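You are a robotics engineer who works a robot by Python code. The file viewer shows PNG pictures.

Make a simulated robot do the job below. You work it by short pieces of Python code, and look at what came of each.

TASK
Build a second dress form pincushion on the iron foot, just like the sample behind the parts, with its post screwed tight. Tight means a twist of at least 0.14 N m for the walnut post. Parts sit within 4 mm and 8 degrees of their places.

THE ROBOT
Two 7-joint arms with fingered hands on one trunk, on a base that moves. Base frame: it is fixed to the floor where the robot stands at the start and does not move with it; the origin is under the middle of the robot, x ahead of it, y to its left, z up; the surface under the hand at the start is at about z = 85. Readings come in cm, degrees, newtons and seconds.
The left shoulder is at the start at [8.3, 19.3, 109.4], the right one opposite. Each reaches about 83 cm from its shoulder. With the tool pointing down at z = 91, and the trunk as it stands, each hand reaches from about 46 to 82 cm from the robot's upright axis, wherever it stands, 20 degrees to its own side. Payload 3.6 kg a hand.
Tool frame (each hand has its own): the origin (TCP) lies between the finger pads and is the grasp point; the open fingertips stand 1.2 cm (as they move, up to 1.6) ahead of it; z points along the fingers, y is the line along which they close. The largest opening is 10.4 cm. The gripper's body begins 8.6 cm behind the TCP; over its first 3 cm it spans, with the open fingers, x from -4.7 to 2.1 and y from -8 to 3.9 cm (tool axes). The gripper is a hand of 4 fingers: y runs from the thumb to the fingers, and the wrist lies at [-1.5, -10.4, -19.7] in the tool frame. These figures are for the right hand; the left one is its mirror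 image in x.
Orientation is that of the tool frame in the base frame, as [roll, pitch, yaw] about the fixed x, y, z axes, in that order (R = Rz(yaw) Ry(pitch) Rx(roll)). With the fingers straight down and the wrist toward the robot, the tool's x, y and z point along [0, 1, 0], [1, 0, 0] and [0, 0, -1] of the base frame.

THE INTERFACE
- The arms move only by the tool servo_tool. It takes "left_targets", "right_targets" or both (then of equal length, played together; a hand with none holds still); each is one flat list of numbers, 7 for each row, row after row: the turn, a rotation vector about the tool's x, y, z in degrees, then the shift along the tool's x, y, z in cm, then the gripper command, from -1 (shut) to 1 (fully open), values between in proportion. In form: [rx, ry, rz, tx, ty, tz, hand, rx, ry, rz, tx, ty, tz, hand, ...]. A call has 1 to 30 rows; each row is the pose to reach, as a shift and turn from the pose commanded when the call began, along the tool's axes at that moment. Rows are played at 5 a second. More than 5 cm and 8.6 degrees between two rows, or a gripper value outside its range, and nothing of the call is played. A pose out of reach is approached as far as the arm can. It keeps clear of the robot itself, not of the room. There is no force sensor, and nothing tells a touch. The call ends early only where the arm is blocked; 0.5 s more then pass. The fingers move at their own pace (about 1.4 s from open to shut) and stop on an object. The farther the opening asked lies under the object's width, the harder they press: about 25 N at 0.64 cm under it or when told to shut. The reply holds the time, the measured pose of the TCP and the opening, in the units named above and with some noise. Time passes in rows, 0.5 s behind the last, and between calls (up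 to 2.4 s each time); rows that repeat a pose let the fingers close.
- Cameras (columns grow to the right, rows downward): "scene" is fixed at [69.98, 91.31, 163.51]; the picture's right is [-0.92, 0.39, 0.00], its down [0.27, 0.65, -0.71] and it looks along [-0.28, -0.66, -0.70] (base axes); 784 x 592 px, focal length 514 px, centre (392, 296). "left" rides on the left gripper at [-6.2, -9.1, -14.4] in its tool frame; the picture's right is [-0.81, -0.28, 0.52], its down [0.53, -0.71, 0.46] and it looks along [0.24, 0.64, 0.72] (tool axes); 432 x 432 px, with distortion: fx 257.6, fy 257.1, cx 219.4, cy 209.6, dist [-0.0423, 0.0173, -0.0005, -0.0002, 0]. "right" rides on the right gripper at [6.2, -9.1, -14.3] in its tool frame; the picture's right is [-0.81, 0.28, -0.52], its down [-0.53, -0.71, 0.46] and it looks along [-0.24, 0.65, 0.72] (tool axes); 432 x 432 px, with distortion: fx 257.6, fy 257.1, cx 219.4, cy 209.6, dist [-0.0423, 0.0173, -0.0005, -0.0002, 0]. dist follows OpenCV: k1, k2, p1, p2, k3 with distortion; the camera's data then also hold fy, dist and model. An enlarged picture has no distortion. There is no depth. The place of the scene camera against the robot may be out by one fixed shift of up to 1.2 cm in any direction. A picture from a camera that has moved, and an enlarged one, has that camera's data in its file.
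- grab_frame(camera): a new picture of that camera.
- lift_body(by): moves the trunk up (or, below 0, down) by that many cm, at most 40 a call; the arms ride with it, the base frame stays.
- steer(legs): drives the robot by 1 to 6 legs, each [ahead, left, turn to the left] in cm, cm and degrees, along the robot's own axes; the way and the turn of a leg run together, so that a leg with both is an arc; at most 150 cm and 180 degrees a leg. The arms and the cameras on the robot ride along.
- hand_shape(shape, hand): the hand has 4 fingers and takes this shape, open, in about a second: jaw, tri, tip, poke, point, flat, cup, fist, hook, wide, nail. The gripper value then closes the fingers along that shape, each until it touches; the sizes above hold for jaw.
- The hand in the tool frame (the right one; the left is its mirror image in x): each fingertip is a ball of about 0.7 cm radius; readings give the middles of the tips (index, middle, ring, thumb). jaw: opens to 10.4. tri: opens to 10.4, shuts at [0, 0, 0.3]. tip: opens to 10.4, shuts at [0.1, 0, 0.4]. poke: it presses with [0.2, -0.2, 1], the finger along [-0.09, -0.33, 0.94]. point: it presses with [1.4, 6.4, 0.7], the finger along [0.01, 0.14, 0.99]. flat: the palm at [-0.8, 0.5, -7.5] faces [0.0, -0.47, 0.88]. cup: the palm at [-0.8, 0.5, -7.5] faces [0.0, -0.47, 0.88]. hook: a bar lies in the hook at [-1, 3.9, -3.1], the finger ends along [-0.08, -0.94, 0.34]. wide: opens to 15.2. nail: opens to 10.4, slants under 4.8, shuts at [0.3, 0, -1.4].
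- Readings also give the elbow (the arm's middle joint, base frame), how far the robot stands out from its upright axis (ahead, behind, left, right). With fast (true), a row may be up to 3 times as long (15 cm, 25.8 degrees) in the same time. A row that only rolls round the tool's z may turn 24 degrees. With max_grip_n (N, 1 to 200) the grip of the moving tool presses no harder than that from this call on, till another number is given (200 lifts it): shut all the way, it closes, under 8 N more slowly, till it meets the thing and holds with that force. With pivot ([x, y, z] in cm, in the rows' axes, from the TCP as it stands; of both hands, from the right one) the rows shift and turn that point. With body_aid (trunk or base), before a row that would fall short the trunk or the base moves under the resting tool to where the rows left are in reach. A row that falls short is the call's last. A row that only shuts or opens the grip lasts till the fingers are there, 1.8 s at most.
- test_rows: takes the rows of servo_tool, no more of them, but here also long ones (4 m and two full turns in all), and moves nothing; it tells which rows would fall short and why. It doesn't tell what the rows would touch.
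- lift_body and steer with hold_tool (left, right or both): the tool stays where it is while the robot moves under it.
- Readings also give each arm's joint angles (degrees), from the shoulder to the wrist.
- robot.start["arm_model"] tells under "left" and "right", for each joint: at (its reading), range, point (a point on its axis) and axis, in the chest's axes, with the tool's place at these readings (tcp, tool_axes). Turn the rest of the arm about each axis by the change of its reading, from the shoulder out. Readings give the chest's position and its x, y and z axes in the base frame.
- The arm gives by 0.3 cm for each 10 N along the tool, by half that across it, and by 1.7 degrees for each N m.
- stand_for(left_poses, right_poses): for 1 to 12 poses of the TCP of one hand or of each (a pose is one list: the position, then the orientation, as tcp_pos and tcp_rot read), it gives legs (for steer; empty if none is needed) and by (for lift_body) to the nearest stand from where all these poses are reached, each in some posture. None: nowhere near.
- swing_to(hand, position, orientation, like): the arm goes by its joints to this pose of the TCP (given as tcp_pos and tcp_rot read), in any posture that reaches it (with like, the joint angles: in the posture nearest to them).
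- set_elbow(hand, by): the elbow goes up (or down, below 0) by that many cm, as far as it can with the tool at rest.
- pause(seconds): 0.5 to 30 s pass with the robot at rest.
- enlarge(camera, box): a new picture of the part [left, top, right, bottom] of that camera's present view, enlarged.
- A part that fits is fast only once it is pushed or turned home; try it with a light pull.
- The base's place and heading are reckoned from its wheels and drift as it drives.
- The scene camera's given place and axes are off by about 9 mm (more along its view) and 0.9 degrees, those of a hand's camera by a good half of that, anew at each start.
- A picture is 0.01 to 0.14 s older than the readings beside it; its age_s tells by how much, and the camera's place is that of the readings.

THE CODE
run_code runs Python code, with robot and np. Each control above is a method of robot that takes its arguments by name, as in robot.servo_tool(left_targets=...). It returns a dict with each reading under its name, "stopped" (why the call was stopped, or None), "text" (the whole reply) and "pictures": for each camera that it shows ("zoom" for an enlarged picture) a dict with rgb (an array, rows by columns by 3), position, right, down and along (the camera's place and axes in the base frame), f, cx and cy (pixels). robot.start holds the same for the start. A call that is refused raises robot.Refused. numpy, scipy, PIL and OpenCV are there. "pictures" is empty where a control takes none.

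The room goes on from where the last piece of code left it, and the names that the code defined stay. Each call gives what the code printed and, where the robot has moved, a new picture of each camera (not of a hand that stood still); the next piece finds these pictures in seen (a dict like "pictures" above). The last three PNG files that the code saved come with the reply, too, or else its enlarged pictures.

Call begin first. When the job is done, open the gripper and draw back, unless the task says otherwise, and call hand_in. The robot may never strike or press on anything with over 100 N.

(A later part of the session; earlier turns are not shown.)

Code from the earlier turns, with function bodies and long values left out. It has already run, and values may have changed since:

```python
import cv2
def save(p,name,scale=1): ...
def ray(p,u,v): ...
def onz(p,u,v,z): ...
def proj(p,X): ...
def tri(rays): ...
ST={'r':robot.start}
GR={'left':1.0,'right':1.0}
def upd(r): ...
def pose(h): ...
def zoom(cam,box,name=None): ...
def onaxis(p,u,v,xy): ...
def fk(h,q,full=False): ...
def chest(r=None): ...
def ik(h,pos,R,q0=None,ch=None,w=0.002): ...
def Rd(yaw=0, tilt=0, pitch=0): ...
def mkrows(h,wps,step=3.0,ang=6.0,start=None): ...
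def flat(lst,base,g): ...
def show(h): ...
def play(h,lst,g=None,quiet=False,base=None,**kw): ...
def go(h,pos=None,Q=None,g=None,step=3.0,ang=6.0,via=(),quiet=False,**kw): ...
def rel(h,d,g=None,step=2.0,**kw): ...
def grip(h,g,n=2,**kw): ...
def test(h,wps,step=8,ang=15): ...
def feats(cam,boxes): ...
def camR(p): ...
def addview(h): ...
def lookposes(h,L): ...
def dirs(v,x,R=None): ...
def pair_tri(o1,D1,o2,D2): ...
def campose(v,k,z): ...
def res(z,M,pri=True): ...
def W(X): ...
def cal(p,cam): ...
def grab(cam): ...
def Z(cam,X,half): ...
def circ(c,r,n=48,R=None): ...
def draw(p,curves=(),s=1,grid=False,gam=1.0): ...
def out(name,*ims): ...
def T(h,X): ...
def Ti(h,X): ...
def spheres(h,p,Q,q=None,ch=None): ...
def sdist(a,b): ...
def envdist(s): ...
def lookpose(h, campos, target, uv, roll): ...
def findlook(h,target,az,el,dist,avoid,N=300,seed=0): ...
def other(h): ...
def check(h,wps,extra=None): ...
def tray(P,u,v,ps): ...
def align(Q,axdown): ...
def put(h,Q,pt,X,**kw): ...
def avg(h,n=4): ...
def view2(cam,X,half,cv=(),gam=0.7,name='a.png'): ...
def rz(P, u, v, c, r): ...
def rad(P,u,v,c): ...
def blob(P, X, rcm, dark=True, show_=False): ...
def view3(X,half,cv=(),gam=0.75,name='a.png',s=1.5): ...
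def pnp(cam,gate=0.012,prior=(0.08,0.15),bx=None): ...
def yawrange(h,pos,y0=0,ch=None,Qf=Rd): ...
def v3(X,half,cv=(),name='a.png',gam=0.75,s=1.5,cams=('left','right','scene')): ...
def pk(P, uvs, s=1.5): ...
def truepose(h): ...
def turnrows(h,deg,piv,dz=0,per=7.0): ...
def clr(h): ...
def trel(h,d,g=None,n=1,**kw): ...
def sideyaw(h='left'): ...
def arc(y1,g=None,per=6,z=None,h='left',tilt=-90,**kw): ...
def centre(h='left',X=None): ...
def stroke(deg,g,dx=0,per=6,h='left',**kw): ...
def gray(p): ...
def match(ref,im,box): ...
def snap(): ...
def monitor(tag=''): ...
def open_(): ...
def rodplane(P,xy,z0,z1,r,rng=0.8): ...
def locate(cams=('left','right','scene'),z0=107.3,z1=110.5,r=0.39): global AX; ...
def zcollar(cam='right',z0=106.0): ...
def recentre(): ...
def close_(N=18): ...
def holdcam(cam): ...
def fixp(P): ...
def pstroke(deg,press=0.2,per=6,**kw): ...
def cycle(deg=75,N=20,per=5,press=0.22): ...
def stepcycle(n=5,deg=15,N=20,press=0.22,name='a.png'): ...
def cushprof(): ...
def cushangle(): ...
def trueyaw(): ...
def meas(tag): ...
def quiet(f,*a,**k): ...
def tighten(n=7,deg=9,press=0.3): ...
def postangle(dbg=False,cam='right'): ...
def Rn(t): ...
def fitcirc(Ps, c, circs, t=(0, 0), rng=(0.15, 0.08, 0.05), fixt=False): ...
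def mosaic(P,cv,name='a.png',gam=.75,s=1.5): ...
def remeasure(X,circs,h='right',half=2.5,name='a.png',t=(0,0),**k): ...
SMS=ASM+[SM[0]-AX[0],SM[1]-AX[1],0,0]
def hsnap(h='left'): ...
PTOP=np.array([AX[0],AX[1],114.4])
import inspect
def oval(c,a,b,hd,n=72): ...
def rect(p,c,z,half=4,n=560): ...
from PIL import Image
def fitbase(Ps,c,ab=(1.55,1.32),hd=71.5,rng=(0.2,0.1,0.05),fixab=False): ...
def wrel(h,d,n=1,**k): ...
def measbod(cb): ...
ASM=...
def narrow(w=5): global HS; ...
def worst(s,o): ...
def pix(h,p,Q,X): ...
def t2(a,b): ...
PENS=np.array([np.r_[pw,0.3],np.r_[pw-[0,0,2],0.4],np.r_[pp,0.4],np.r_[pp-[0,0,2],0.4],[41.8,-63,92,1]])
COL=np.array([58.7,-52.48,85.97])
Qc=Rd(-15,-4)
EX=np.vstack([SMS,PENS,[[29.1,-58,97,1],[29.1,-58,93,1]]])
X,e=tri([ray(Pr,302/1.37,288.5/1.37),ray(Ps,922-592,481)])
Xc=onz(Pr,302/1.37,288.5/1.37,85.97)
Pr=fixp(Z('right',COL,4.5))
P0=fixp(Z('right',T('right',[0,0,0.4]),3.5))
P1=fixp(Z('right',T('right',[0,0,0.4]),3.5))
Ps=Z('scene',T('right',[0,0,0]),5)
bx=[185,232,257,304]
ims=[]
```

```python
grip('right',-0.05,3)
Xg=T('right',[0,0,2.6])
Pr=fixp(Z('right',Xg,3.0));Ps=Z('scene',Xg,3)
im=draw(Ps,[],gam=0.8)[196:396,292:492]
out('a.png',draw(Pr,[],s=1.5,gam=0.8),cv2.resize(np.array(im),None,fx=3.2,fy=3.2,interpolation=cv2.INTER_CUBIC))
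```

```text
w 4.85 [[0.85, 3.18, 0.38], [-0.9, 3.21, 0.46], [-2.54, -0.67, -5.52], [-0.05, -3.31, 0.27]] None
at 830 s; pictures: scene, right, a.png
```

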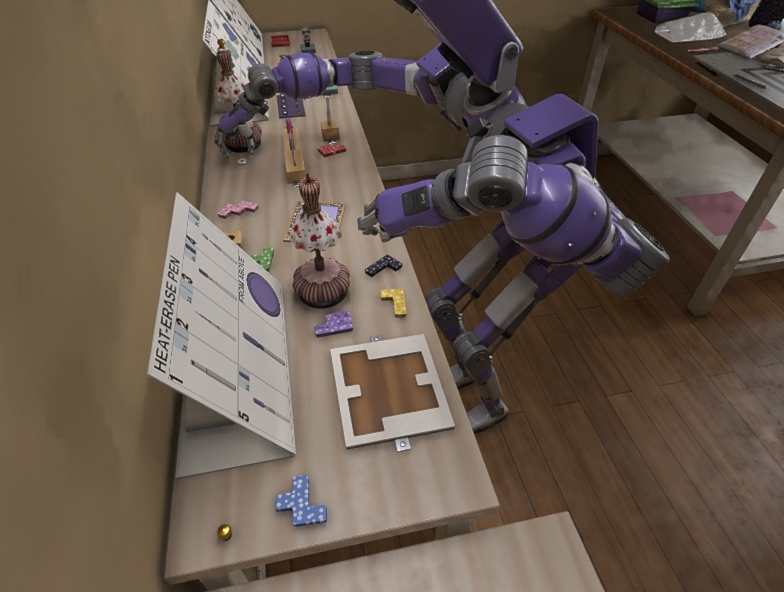

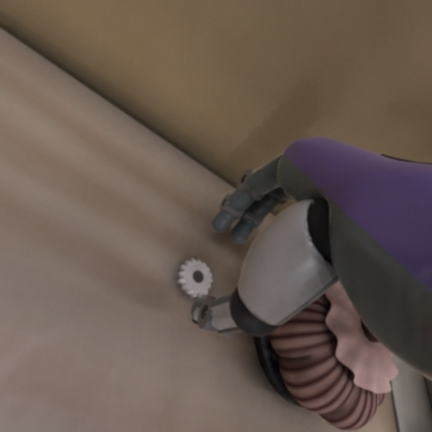

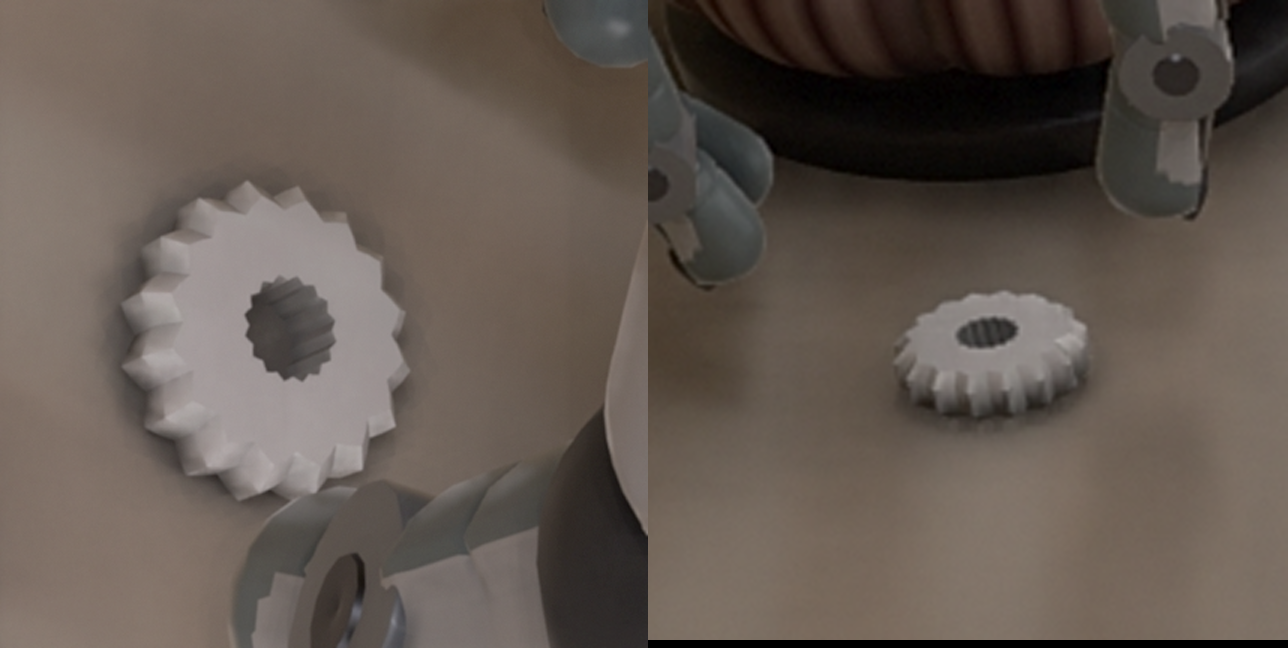

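```python
X,e=tri([ray(Pr,290/1.5,328/1.5),ray(Ps,292+(987-648)/3.2,196+333/3.2)]);print(X,e)
Xc=onz(Pr,290/1.5,328/1.5,85.97);print(Xc)
rel('right',[0,2.0,4.0],step=1.5)
r=upd(robot.hand_shape(shape='nail',hand='right'));GR['right']=1;print(r['right_fingertips'],r['right_gripper_width'])
for g in (-0.1,-0.25,-0.45,-0.6,-0.25):
    print(g,end=' ');grip('right',g,2)
Ps=Z('scene',T('right',[0,0,-2]),6);Pr=fixp(Z('right',T('right',[0,0,0]),4.5))
out('a.png',draw(Pr,[T('right',[0,0,0])],s=1.37,gam=0.8),draw(Ps,[T('right',[0,0,0])],gam=0.7))
```

```text
[ 58.5  -51.65  85.96] [0.04362560769045851, 0.04362560769046783]
[ 58.54 -51.67  85.97]
right [58.67, -49.97, 92.81] [-179.9, 4.1, 74.9] w 4.85 q [97.0, 70.8, -56.6, 80.7, -117.1, 65.9, -156.9] stop None
[[0.14, 5.78, 0.24], [-0.89, -0.36, -4.09], [-2.54, -0.67, -5.52], [0.07, -5.9, 0.2]] 9.77
-0.1 w 4.73 [[0.09, 2.69, -1.18], [-0.99, -0.41, -4.96], [-2.5, -0.71, -5.8], [0.09, -2.8, -1.47]] None
-0.25 w 3.87 [[0.02, 2.73, -1.33], [-0.92, -0.39, -4.69], [-2.51, -0.66, -5.51], [0.21, -2.68, -1.49]] None
-0.45 w 2.89 [[0.18, 2.14, -1.4], [-0.92, -0.39, -4.69], [-2.51, -0.66, -5.51], [0.19, -2.19, -1.49]] None
-0.6 w 2.05 [[0.27, 1.91, -1.32], [-0.92, -0.39, -4.69], [-2.51, -0.66, -5.51], [0.29, -1.93, -1.31]] None
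-0.25 w 3.78 [[0.22, 2.66, -1.29], [-0.92, -0.39, -4.69], [-2.51, -0.66, -5.51], [0.17, -2.72, -1.57]] None
at 839 s; pictures: scene, right, a.png
```

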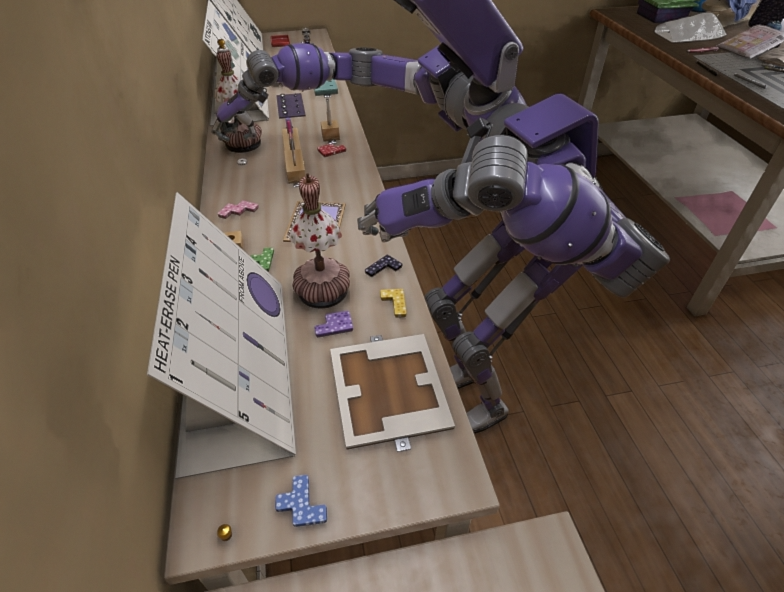

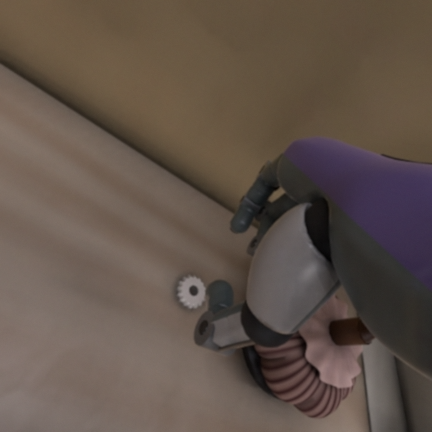

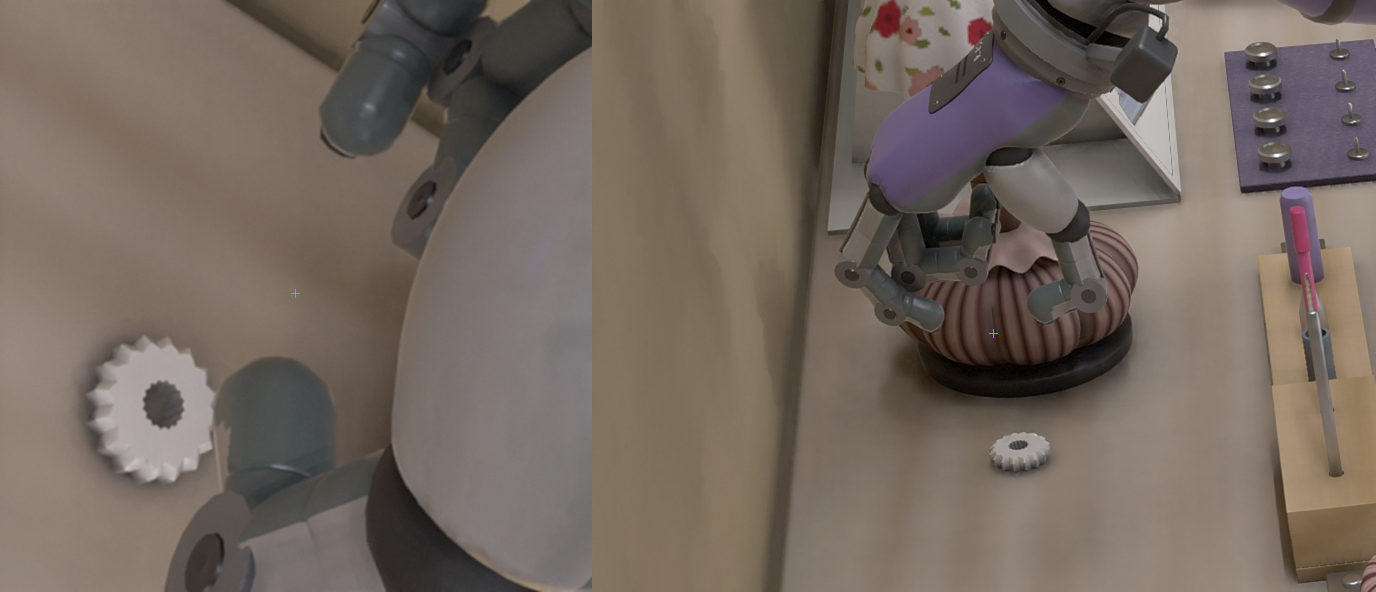

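```python
Xc=np.array([58.53,-51.66,85.97]);NP=np.array([0.2,-0.03,-1.42])
narrow(4)
for yaw in (-25,-20,-15,-10):
    Q=Rd(yaw,0);p=np.r_[Xc[:2],85.9]-Q.apply(NP);q,e=ik('right',p,Q);s=spheres('right',p,Q,q)
    w=s[13,:3];el=s[-1,:3];s2=np.vstack([s]+[np.r_[w+(el-w)*t,6] for t in (0.05,0.1,0.15,0.2)])
    print(yaw,p,q.round(),round(e,2),'sample',worst(s,SMS),'pens',worst(s2,PENS),'barrel',worst(s2,EX[-2:]),'wrist',w.round(1))
Qc=Rd(-15,0)
put('right',Qc,NP,Xc+[0.1,0.6,4.5],step=1.5)
put('right',Qc,NP,Xc+[0,0,1.3],step=0.8)
upd(robot.pause(seconds=0.5))
Ps=Z('scene',[55,-52,92],9);Pr=fixp(Z('right',Xc,4.))
out('a.png',draw(Pr,[Xc,T('right',NP)],s=1.37,gam=0.8),draw(Ps,[],gam=0.7))
```

```text
-25 [ 58.47 -51.85  84.48] [  88.   70.  -59.   76. -121.   55. -144.] 0.0 sample -0.1 (5,0) pens 1.0 (20,2) barrel 6.6 (17,0) wrist [ 48.4 -48.8 104.2]
-20 [ 58.49 -51.86  84.48] [  88.   70.  -59.   75. -117.   53. -152.] 0.0 sample 0.3 (5,0) pens 1.6 (20,2) barrel 6.3 (16,0) wrist [ 48.2 -49.7 104.2]
-15 [ 58.51 -51.86  84.48] [  87.   70.  -58.   73. -112.   51. -161.] 0.0 sample 0.8 (5,0) pens 2.2 (21,2) barrel 6.0 (16,0) wrist [ 48.1 -50.6 104.2]
-10 [ 58.52 -51.86  84.48] [  87.   70.  -57.   71. -107.   50. -169.] 0.0 sample 1.0 (2,0) pens 2.7 (14,2) barrel 5.7 (16,0) wrist [ 48.  -51.5 104.2]
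right [58.84, -51.23, 89.0] [179.7, 0.4, 75.1] w 3.8 q [92.0, 71.3, -56.7, 76.5, -112.6, 57.9, -159.5] stop None
right [58.47, -51.77, 85.91] [179.8, -0.1, 75.0] w 3.8 q [88.4, 71.1, -57.3, 74.6, -111.9, 52.9, -160.1] stop None
at 842 s; pictures: scene, right, a.png
```

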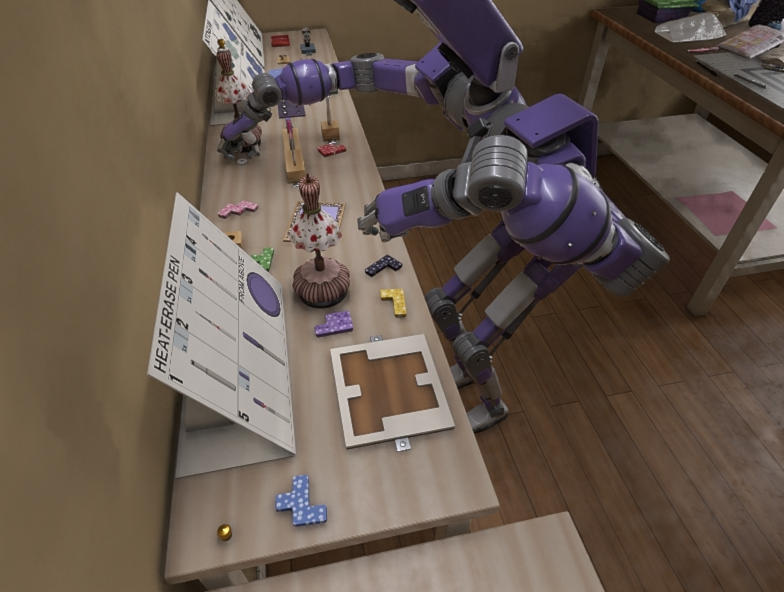

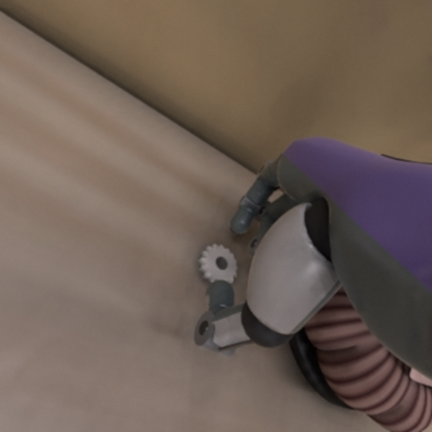

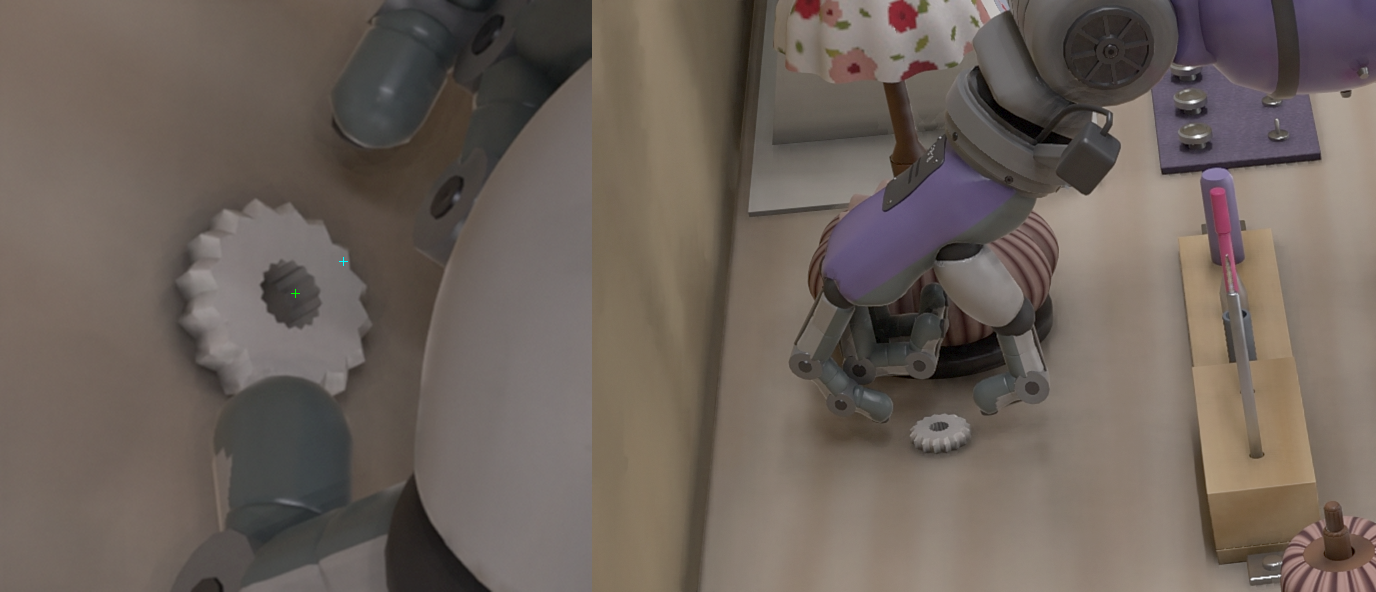

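```python
X2=onz(Pr,291/1.37,294/1.37,85.97);d=X2-T('right',NP);d[2]=85.92-T('right',NP)[2];print(d)
wrel('right',d*[1,1,0.6],n=3);wrel('right',d*[0,0,0.4],n=3)
print(ST['r']['right_fingertips'],T('right',NP))
Ps=Z('scene',Xc,3);Pr=fixp(Z('right',Xc,3.5))
im=np.array(draw(Ps,[],gam=0.8))[196:396,272:512]
out('a.png',draw(Pr,[T('right',NP)],s=1.37,gam=0.8),cv2.resize(im,None,fx=2.95,fy=2.95,interpolation=cv2.INTER_CUBIC))
```

```text
[ 0.01 -0.04 -1.41]
right [58.49, -51.81, 84.99] [179.8, -0.1, 74.9] w 3.8 q [87.6, 70.8, -57.6, 74.2, -112.0, 51.7, -160.0] stop None
right [58.45, -51.74, 84.46] [179.8, -0.1, 74.9] w 3.8 q [87.0, 70.5, -57.7, 73.8, -112.1, 50.9, -159.9] stop None
[[0.22, 2.66, -1.29], [-0.92, -0.39, -4.69], [-2.51, -0.66, -5.51], [0.17, -2.72, -1.57]] [ 58.47 -51.54  85.88]
at 844 s; pictures: scene, right, a.png
```

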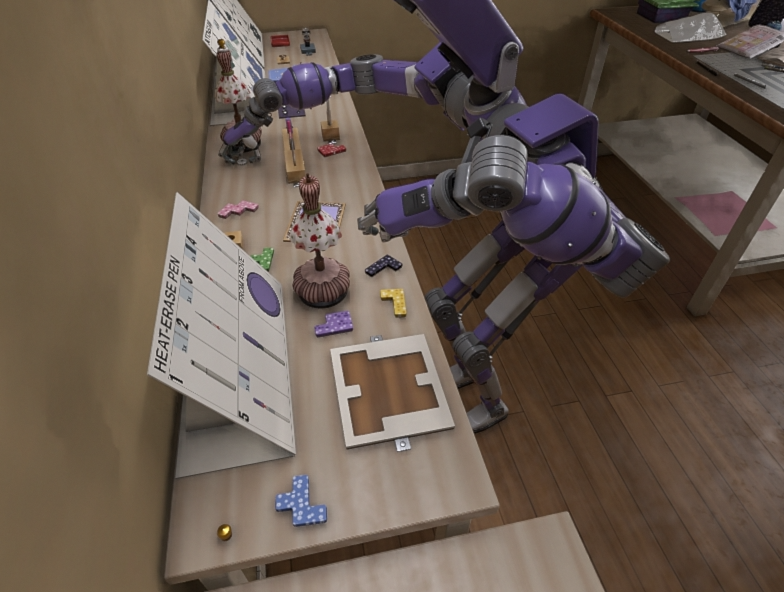

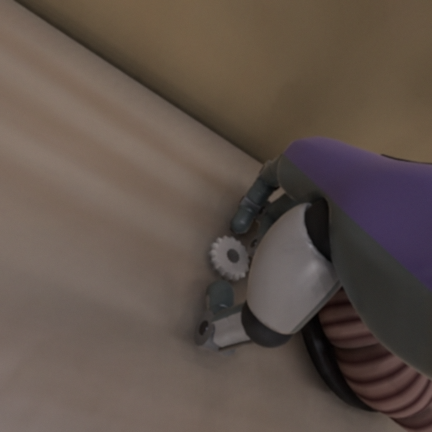

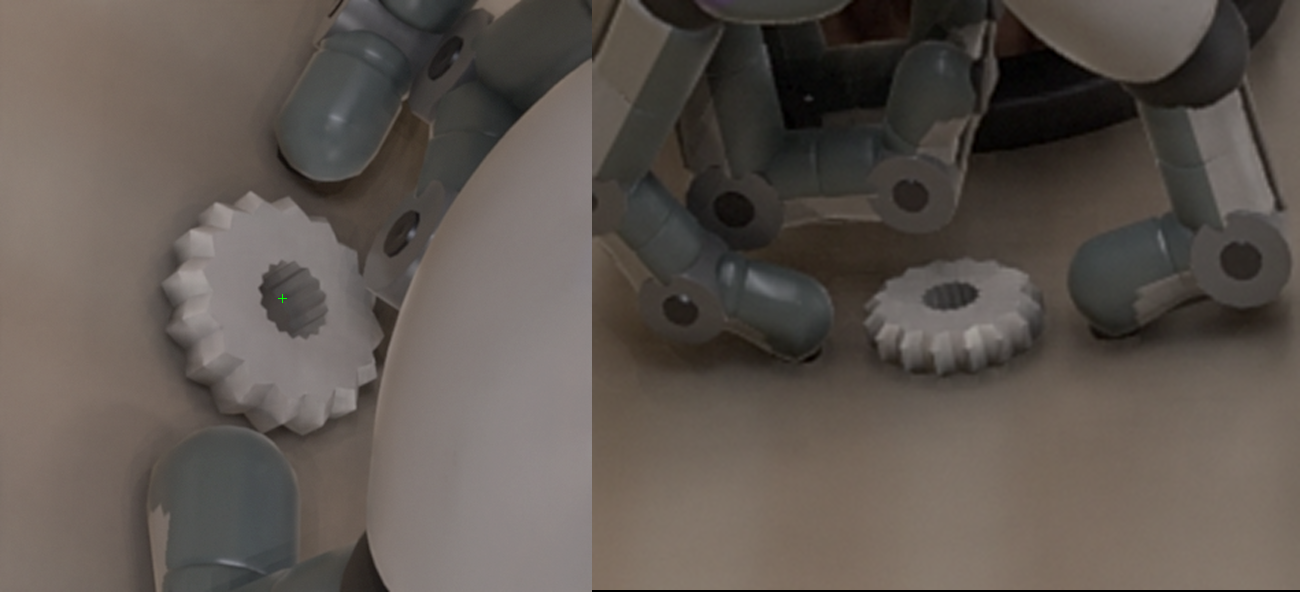

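```python
trel('right',[-0.03,0,0.12],n=2);print(ST['r']['right_fingertips'])
grip('right',-1,3,max_grip_n=5)
bx=[196,220,268,292]
def snap2():
    Ps=Z('scene',T('right',NP),3);im=np.array(draw(Ps,[],gam=0.8))[236:356,322:462]
    a=np.array(draw(cal(zoom('right',bx),'right'),[],gam=0.8));return np.vstack([a,cv2.resize(im,(432,370),interpolation=cv2.INTER_CUBIC)])
ims=[snap2()]
wrel('right',[0,0,0.6],n=2);ims.append(snap2());print(ST['r']['right_fingertips'])
for k in range(2):
    upd(robot.pause(seconds=3));print(ST['r']['right_gripper_width'],ST['r']['right_fingertips']);ims.append(snap2())
Image.fromarray(np.hstack(ims)).save('a.png')
```

```text
right [58.57, -51.84, 84.39] [179.7, -0.2, 75.0] w 3.79 q [86.8, 70.6, -57.7, 73.7, -112.0, 50.7, -160.1] stop None
[[0.26, 2.63, -1.47], [-0.92, -0.39, -4.69], [-2.51, -0.66, -5.51], [0.17, -2.72, -1.57]]
w 2.19 [[0.15, 1.81, -1.41], [-0.88, -0.33, -5.52], [-2.51, -0.69, -6.18], [0.14, -2.0, -1.49]] None
right [58.47, -51.85, 84.98] [179.8, -0.1, 75.0] w 2.18 q [87.3, 70.9, -57.5, 74.1, -111.9, 51.5, -160.1] stop None
[[0.15, 1.81, -1.41], [-0.92, -0.32, -5.8], [-2.58, -0.49, -6.38], [0.14, -2.0, -1.49]]
2.18 [[0.15, 1.81, -1.41], [-0.92, -0.32, -5.8], [-2.58, -0.49, -6.38], [0.14, -2.0, -1.49]]
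2.17 [[0.19, 1.82, -1.31], [-0.92, -0.32, -5.8], [-2.58, -0.49, -6.38], [0.14, -2.0, -1.49]]
at 853 s; pictures: scene, right, a.png
```

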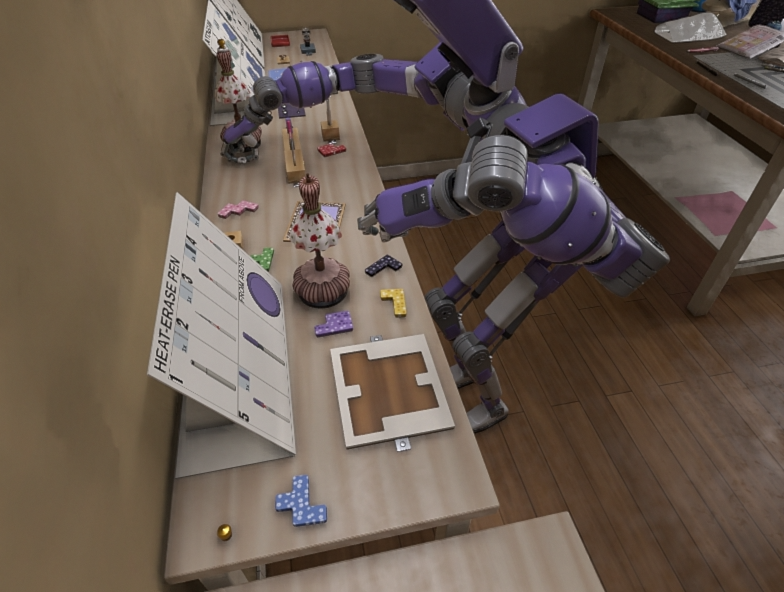

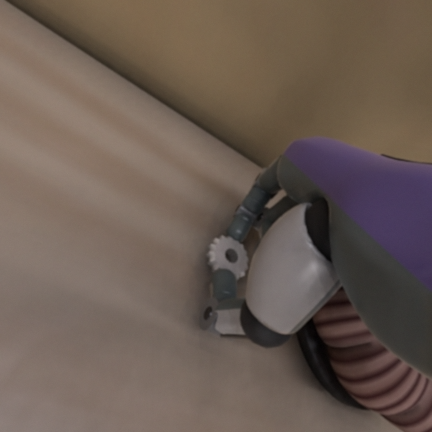

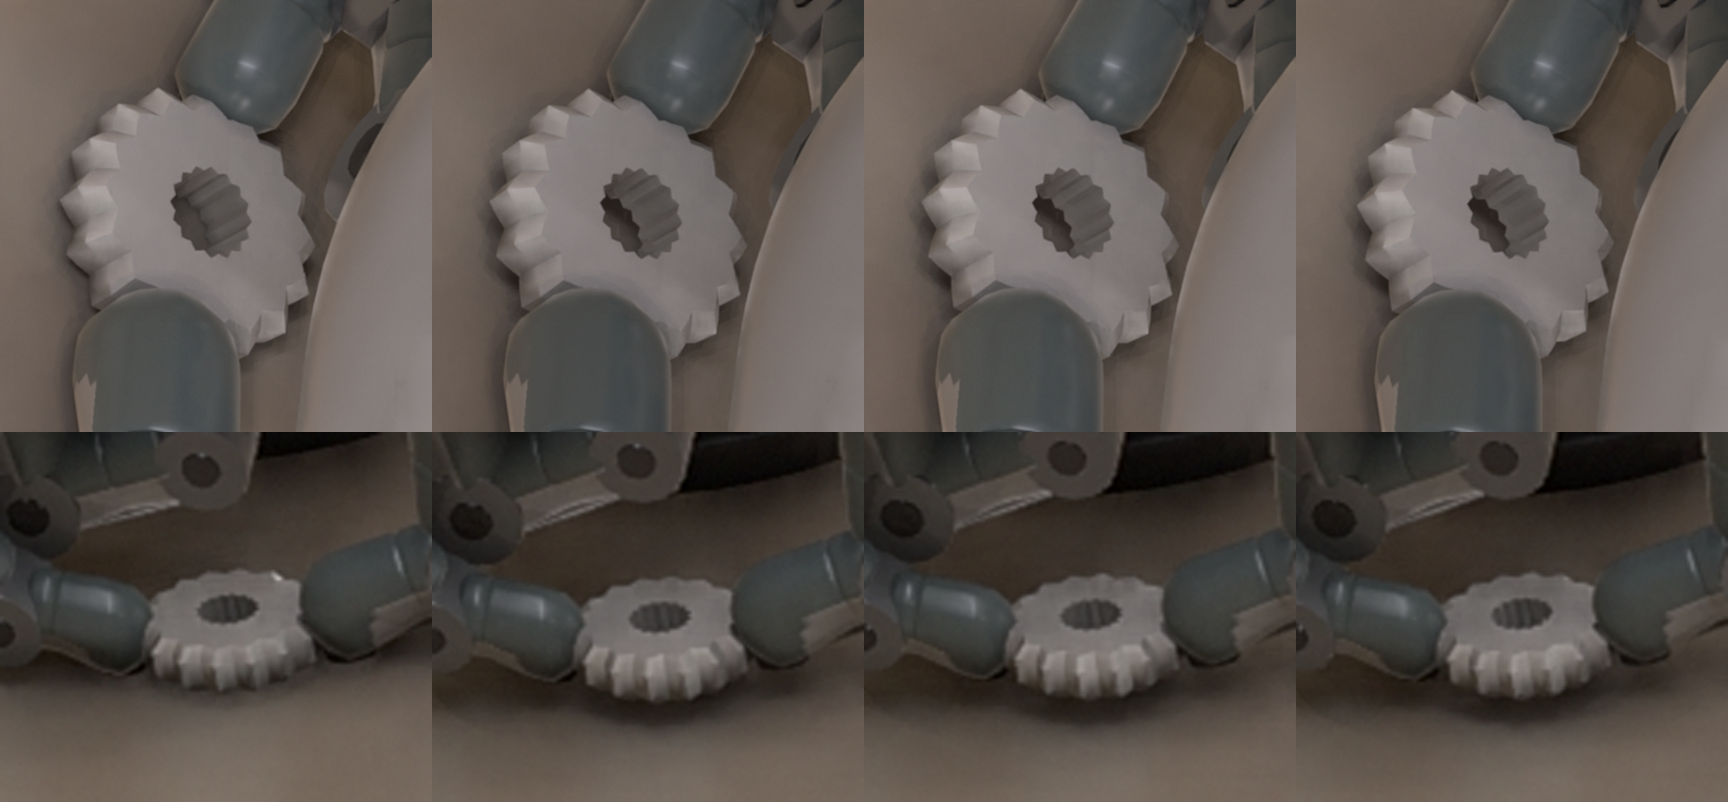

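```python
def hole(im):
    g=cv2.GaussianBlur(im[:432].astype(np.float32).mean(2),(0,0),1.0);y0,y1,x0,x1=140,285,150,280;s=g[y0:y1,x0:x1];m=s<(np.percentile(s,80)-22)
    n,l,st,ce=cv2.connectedComponentsWithStats(m.astype(np.uint8));k=1+st[1:,4].argmax();return (ce[k]+[x0,y0]).round(1),st[k,4]
print([hole(i) for i in ims])
ims=[ims[-1]]
for k in range(3):
    upd(robot.pause(seconds=5));print(ST['r']['right_gripper_width'],ST['r']['right_fingertips']);ims.append(snap2())
print([hole(i) for i in ims])
Image.fromarray(np.hstack(ims)).save('a.png')
```

```text
[(array([210.3, 211.8]), np.int32(5290)), (array([208.4, 213.1]), np.int32(5345)), (array([208.5, 213.1]), np.int32(5370)), (array([211.6, 213.1]), np.int32(5319))]
2.17 [[0.19, 1.82, -1.31], [-0.92, -0.32, -5.8], [-2.58, -0.49, -6.38], [0.14, -2.0, -1.49]]
2.14 [[0.19, 1.82, -1.31], [-0.92, -0.32, -5.8], [-2.58, -0.49, -6.38], [0.28, -2.03, -1.46]]
2.14 [[0.19, 1.82, -1.31], [-0.92, -0.32, -5.8], [-2.58, -0.49, -6.38], [0.13, -1.96, -1.52]]
[(array([211.6, 213.1]), np.int32(5319)), (array([211.7, 213.1]), np.int32(5342)), (array([208.2, 210.8]), np.int32(5297)), (array([211.1, 211.9]), np.int32(5302))]
at 868 s; pictures: scene, a.png
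```

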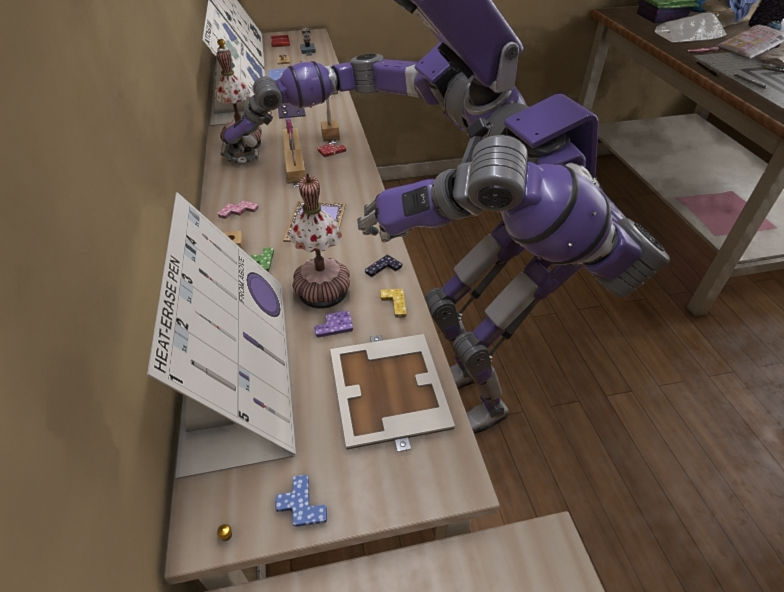

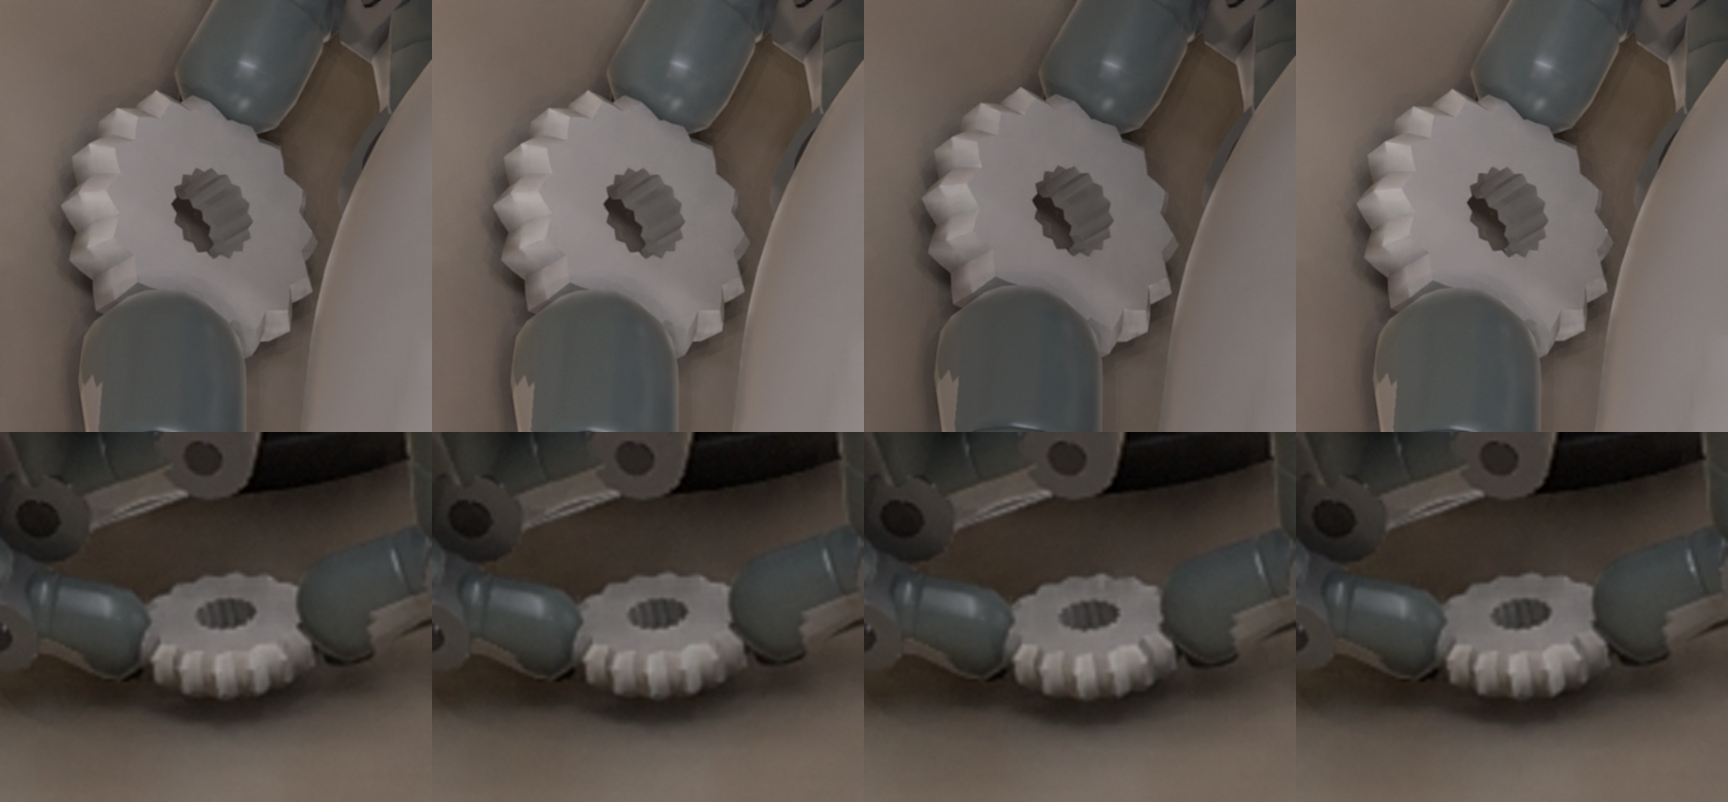

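```python
Qp=Rd(12,0);pt=np.array([0.15,-0.1,-1.6])
pe=PTOP+[0,0,3.3]-Qp.apply(pt)
wr=[(np.array([58.7,-51.2,88.]),Qc),(np.array([59.3,-49.5,93.]),Qc),(np.array([59,-45,99.]),Qc),(np.array([56,-25,104.]),Rd(-3)),(np.array([53.5,-6,113.]),Rd(8)),(np.array([53,2,116.5]),Qp),(pe,Qp)]
check('right',wr[:4],EX);check('right',wr,ASM);r=test('right',wr,step=10)
if 'every row' in r['text']:
    go('right',wr[1][0],Qc,via=wr[:1],step=0.8)
    go('right',wr[3][0],wr[3][1],via=wr[2:3],step=1.6,ang=3)
    print(ST['r']['right_gripper_width'])
    if ST['r']['right_gripper_width']>1.9:
        go('right',pe,Qp,via=wr[4:6],step=1.6,ang=3)
        upd(robot.pause(seconds=0.6));holdcam('left');pnp('right')
        P=v3(PTOP+[0,0,2],4,cv=[PTOP])
```

```text
env 0.4 other 43.9 extra 1.9 ikerr 0.00 margin 12 [ 111.   56.  -55.  108. -116.   93. -134.]
env 0.4 other 16.8 extra 1.1 ikerr 0.00 margin 9 [ 135.    2.  -62.   81. -116.  104. -121.]
11 every row is in reach
right fingertips at the last pose, as now bent (base frame): [[54.9, 10.7, 117.6], [53.1, 9.1, 122.0], [53.2, 7.5, 122.7], [51.1, 9.9, 117.8]]
right [59.26, -49.38, 93.03] [-179.7, -0.3, 75.0] w 2.13 q [96.4, 69.7, -54.5, 78.0, -113.5, 65.3, -158.5] stop None
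right [56.06, -25.09, 103.88] [-180.0, 0.2, 86.8] w 2.13 q [112.9, 56.6, -56.5, 107.8, -115.6, 92.4, -133.6] stop None
2.13
right [52.9, 10.21, 115.98] [180.0, 0.0, 101.7] w 2.13 q [144.2, 5.5, -74.4, 80.5, -103.8, 94.6, -117.6] stop None
pnp left 588 rms 0.30 [ 0.03  0.07 -0.04 -0.02  0.01 -0.07]
pnp right 583 rms 0.29 [-0.1  -0.03 -0.07  0.   -0.04 -0.02]
at 881 s; pictures: scene, right, a.png
```

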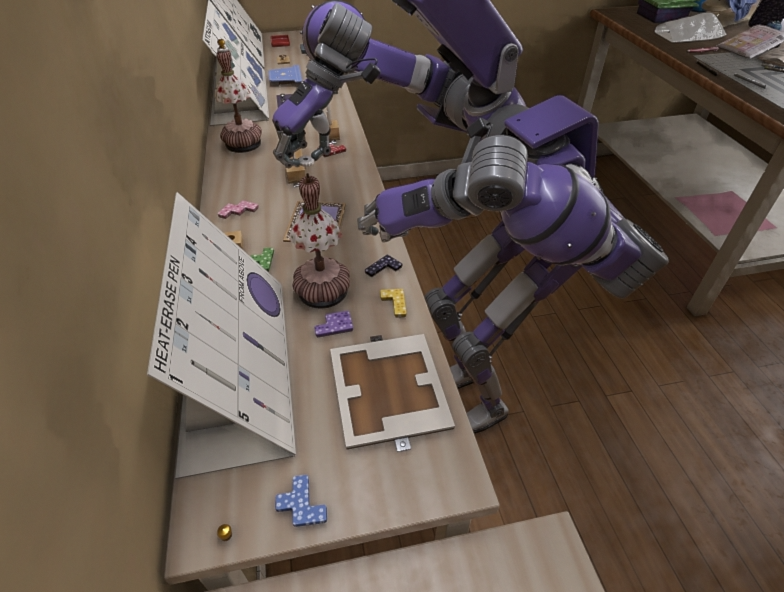

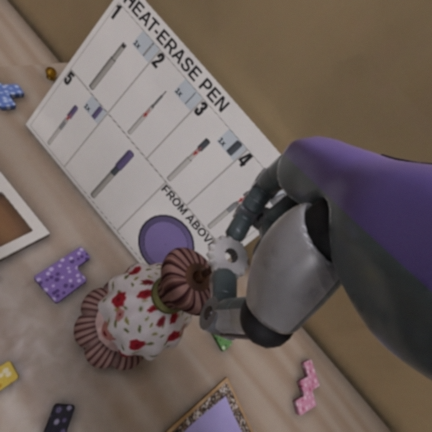

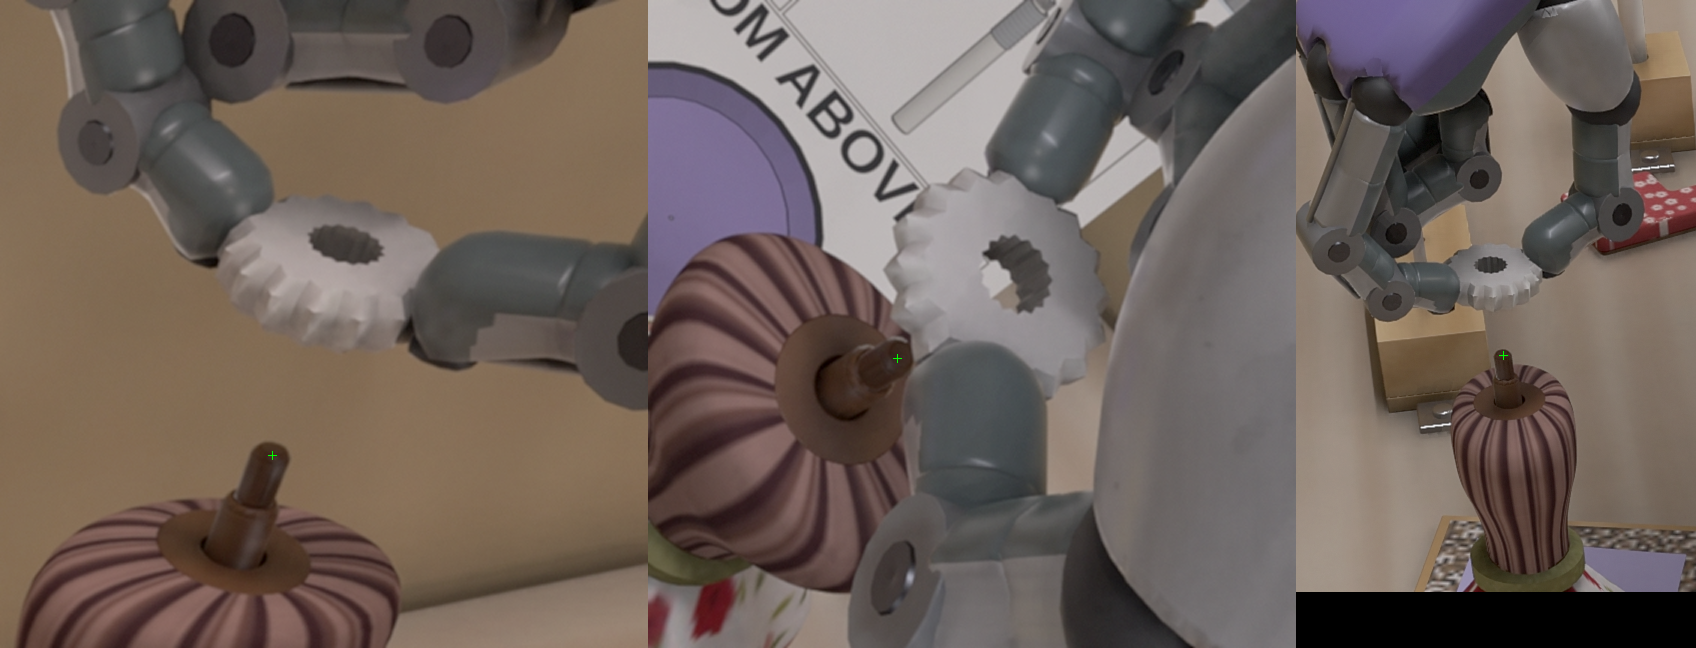

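```python
c=pk(P,[(346,244),(1017,274),(1490,265)])
c,t=remeasure(c,[(0.47,0)],h='right',half=2.2,t=(0,-4))
P2=[fixp(Z(cam,c,2.2)) for cam in ('left','right','scene')]
cv=[circ(c+Rn(t).apply([0,0,o]),r,R=Rn(t)) for r,o in [(0.47,0),(0.47,-0.78),(1.47,-0.42)]]
mosaic(P2,cv,'b.png');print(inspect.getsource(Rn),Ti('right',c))
```

```text
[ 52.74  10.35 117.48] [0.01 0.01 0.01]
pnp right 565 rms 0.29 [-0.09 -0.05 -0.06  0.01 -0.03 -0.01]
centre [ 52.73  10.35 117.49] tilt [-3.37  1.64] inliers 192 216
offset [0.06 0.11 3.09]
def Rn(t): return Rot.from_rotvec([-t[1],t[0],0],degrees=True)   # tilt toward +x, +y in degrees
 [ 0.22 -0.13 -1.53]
at 881 s; pictures: scene, a.png, b.png
```

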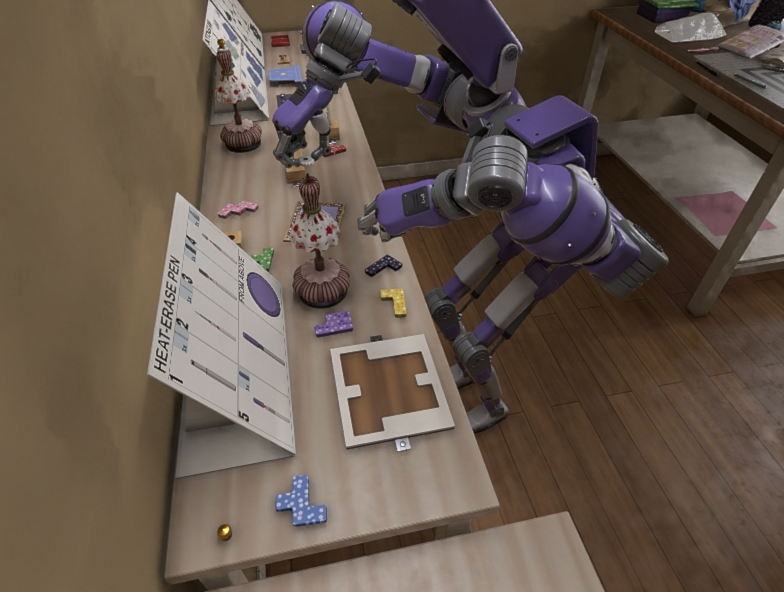

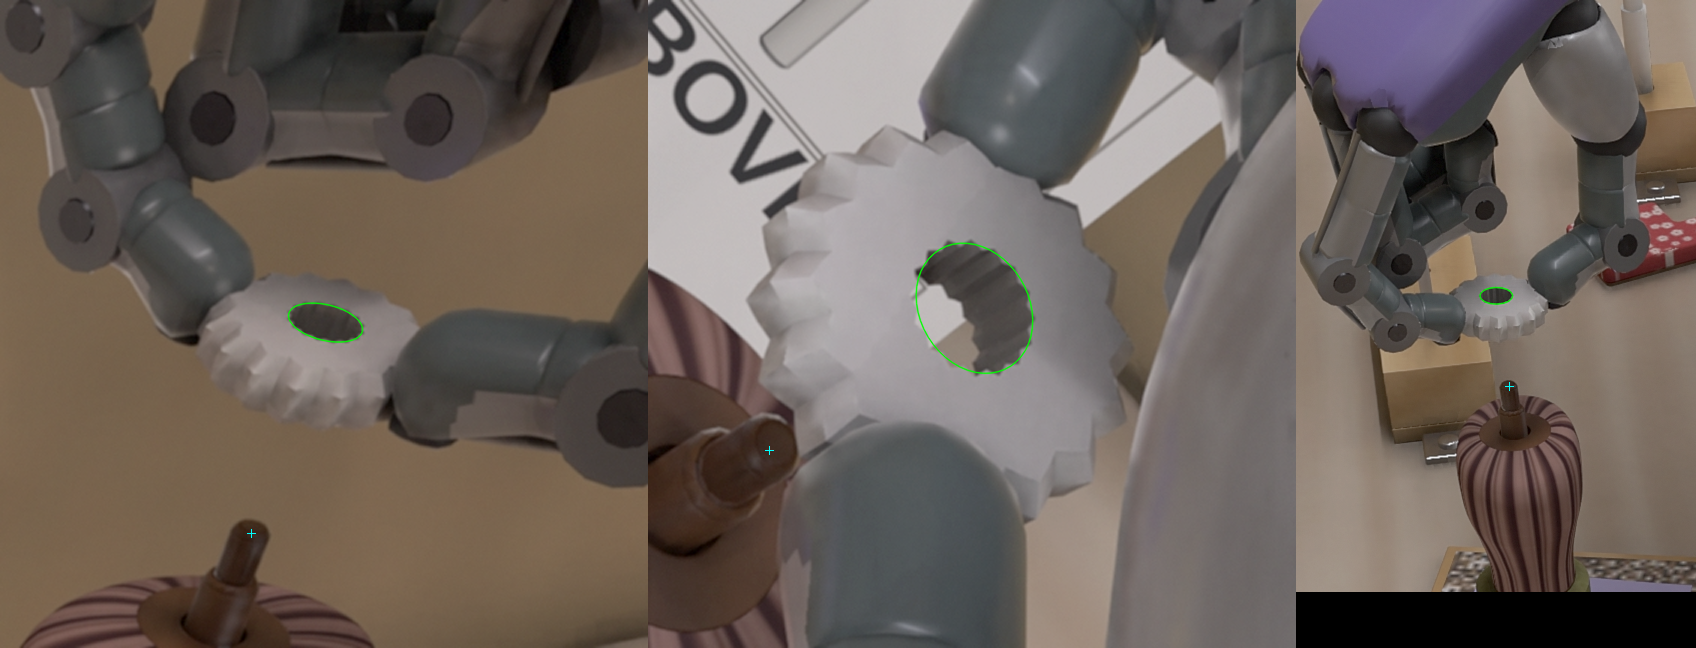

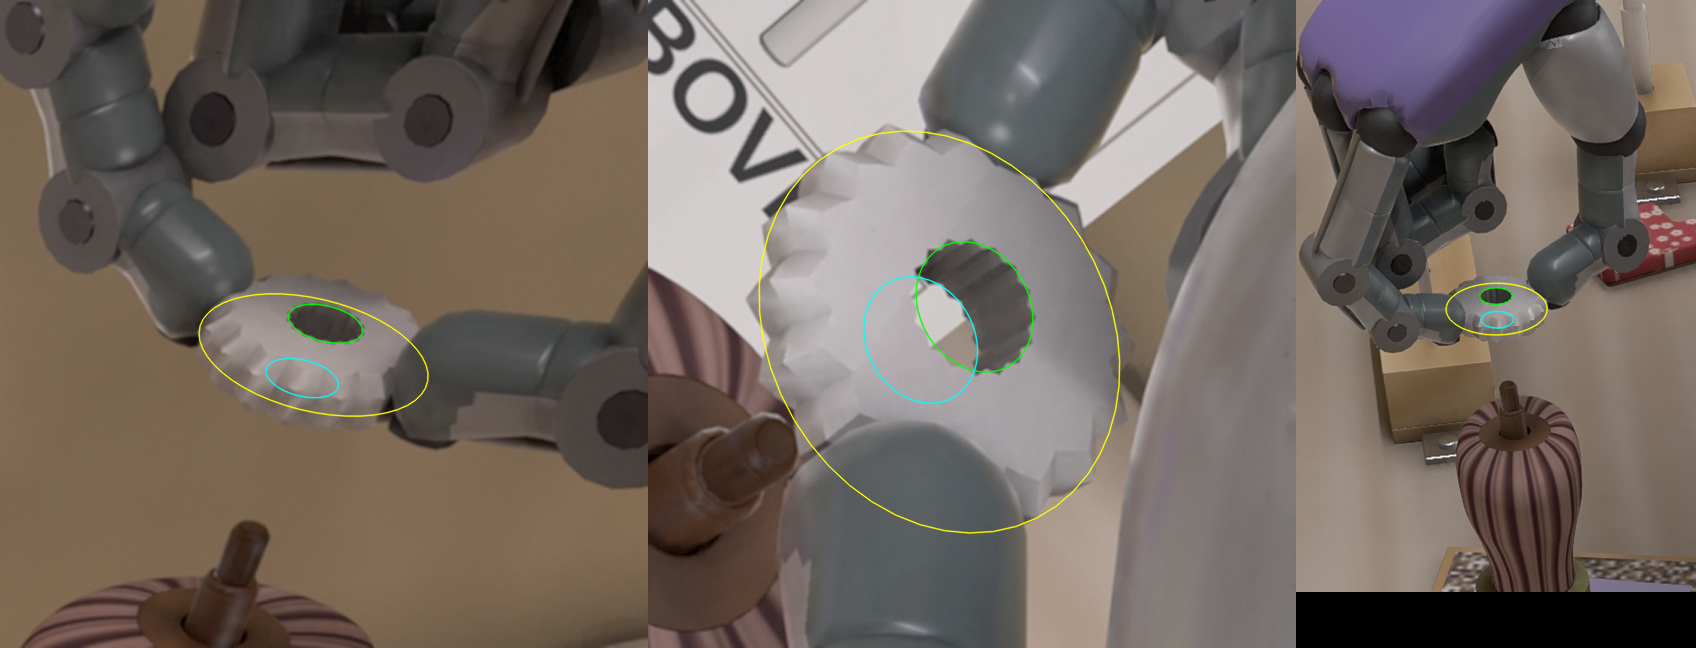

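```python
def wturn(h,Rw,dw,piv,n=3):
    Q=pose(h)[1];rv=Q.inv().apply(Rw.as_rotvec(degrees=True));d=Q.inv().apply(dw);rows=[]
    for i in range(1,n+1): rows+=list(rv*i/n)+list(d*i/n)+[GR[h]]
    r=upd(robot.servo_tool(**{h+'_targets':[float(x) for x in rows]},pivot=[float(x) for x in piv]));show(h)
d=np.array([-0.06,-0.11,-1.95])
wturn('right',Rn(t).inv(),d,Ti('right',c),n=5)
c,t=remeasure(c+d,[(0.47,0)],h='right',half=2.6,rng=(0.2,0.1,0.05))
```

```text
right [52.7, 10.08, 114.13] [-176.9, -2.4, 102.2] w 2.13 q [141.5, 6.7, -74.1, 81.4, -102.3, 93.7, -117.2] stop None
pnp right 592 rms 0.29 [-0.03  0.02  0.    0.04  0.01  0.  ]
centre [ 52.63  10.16 115.62] tilt [ 0.65 -0.27] inliers 192 214
offset [-0.04 -0.08  1.22]
at 883 s; pictures: scene, right, a.png
```

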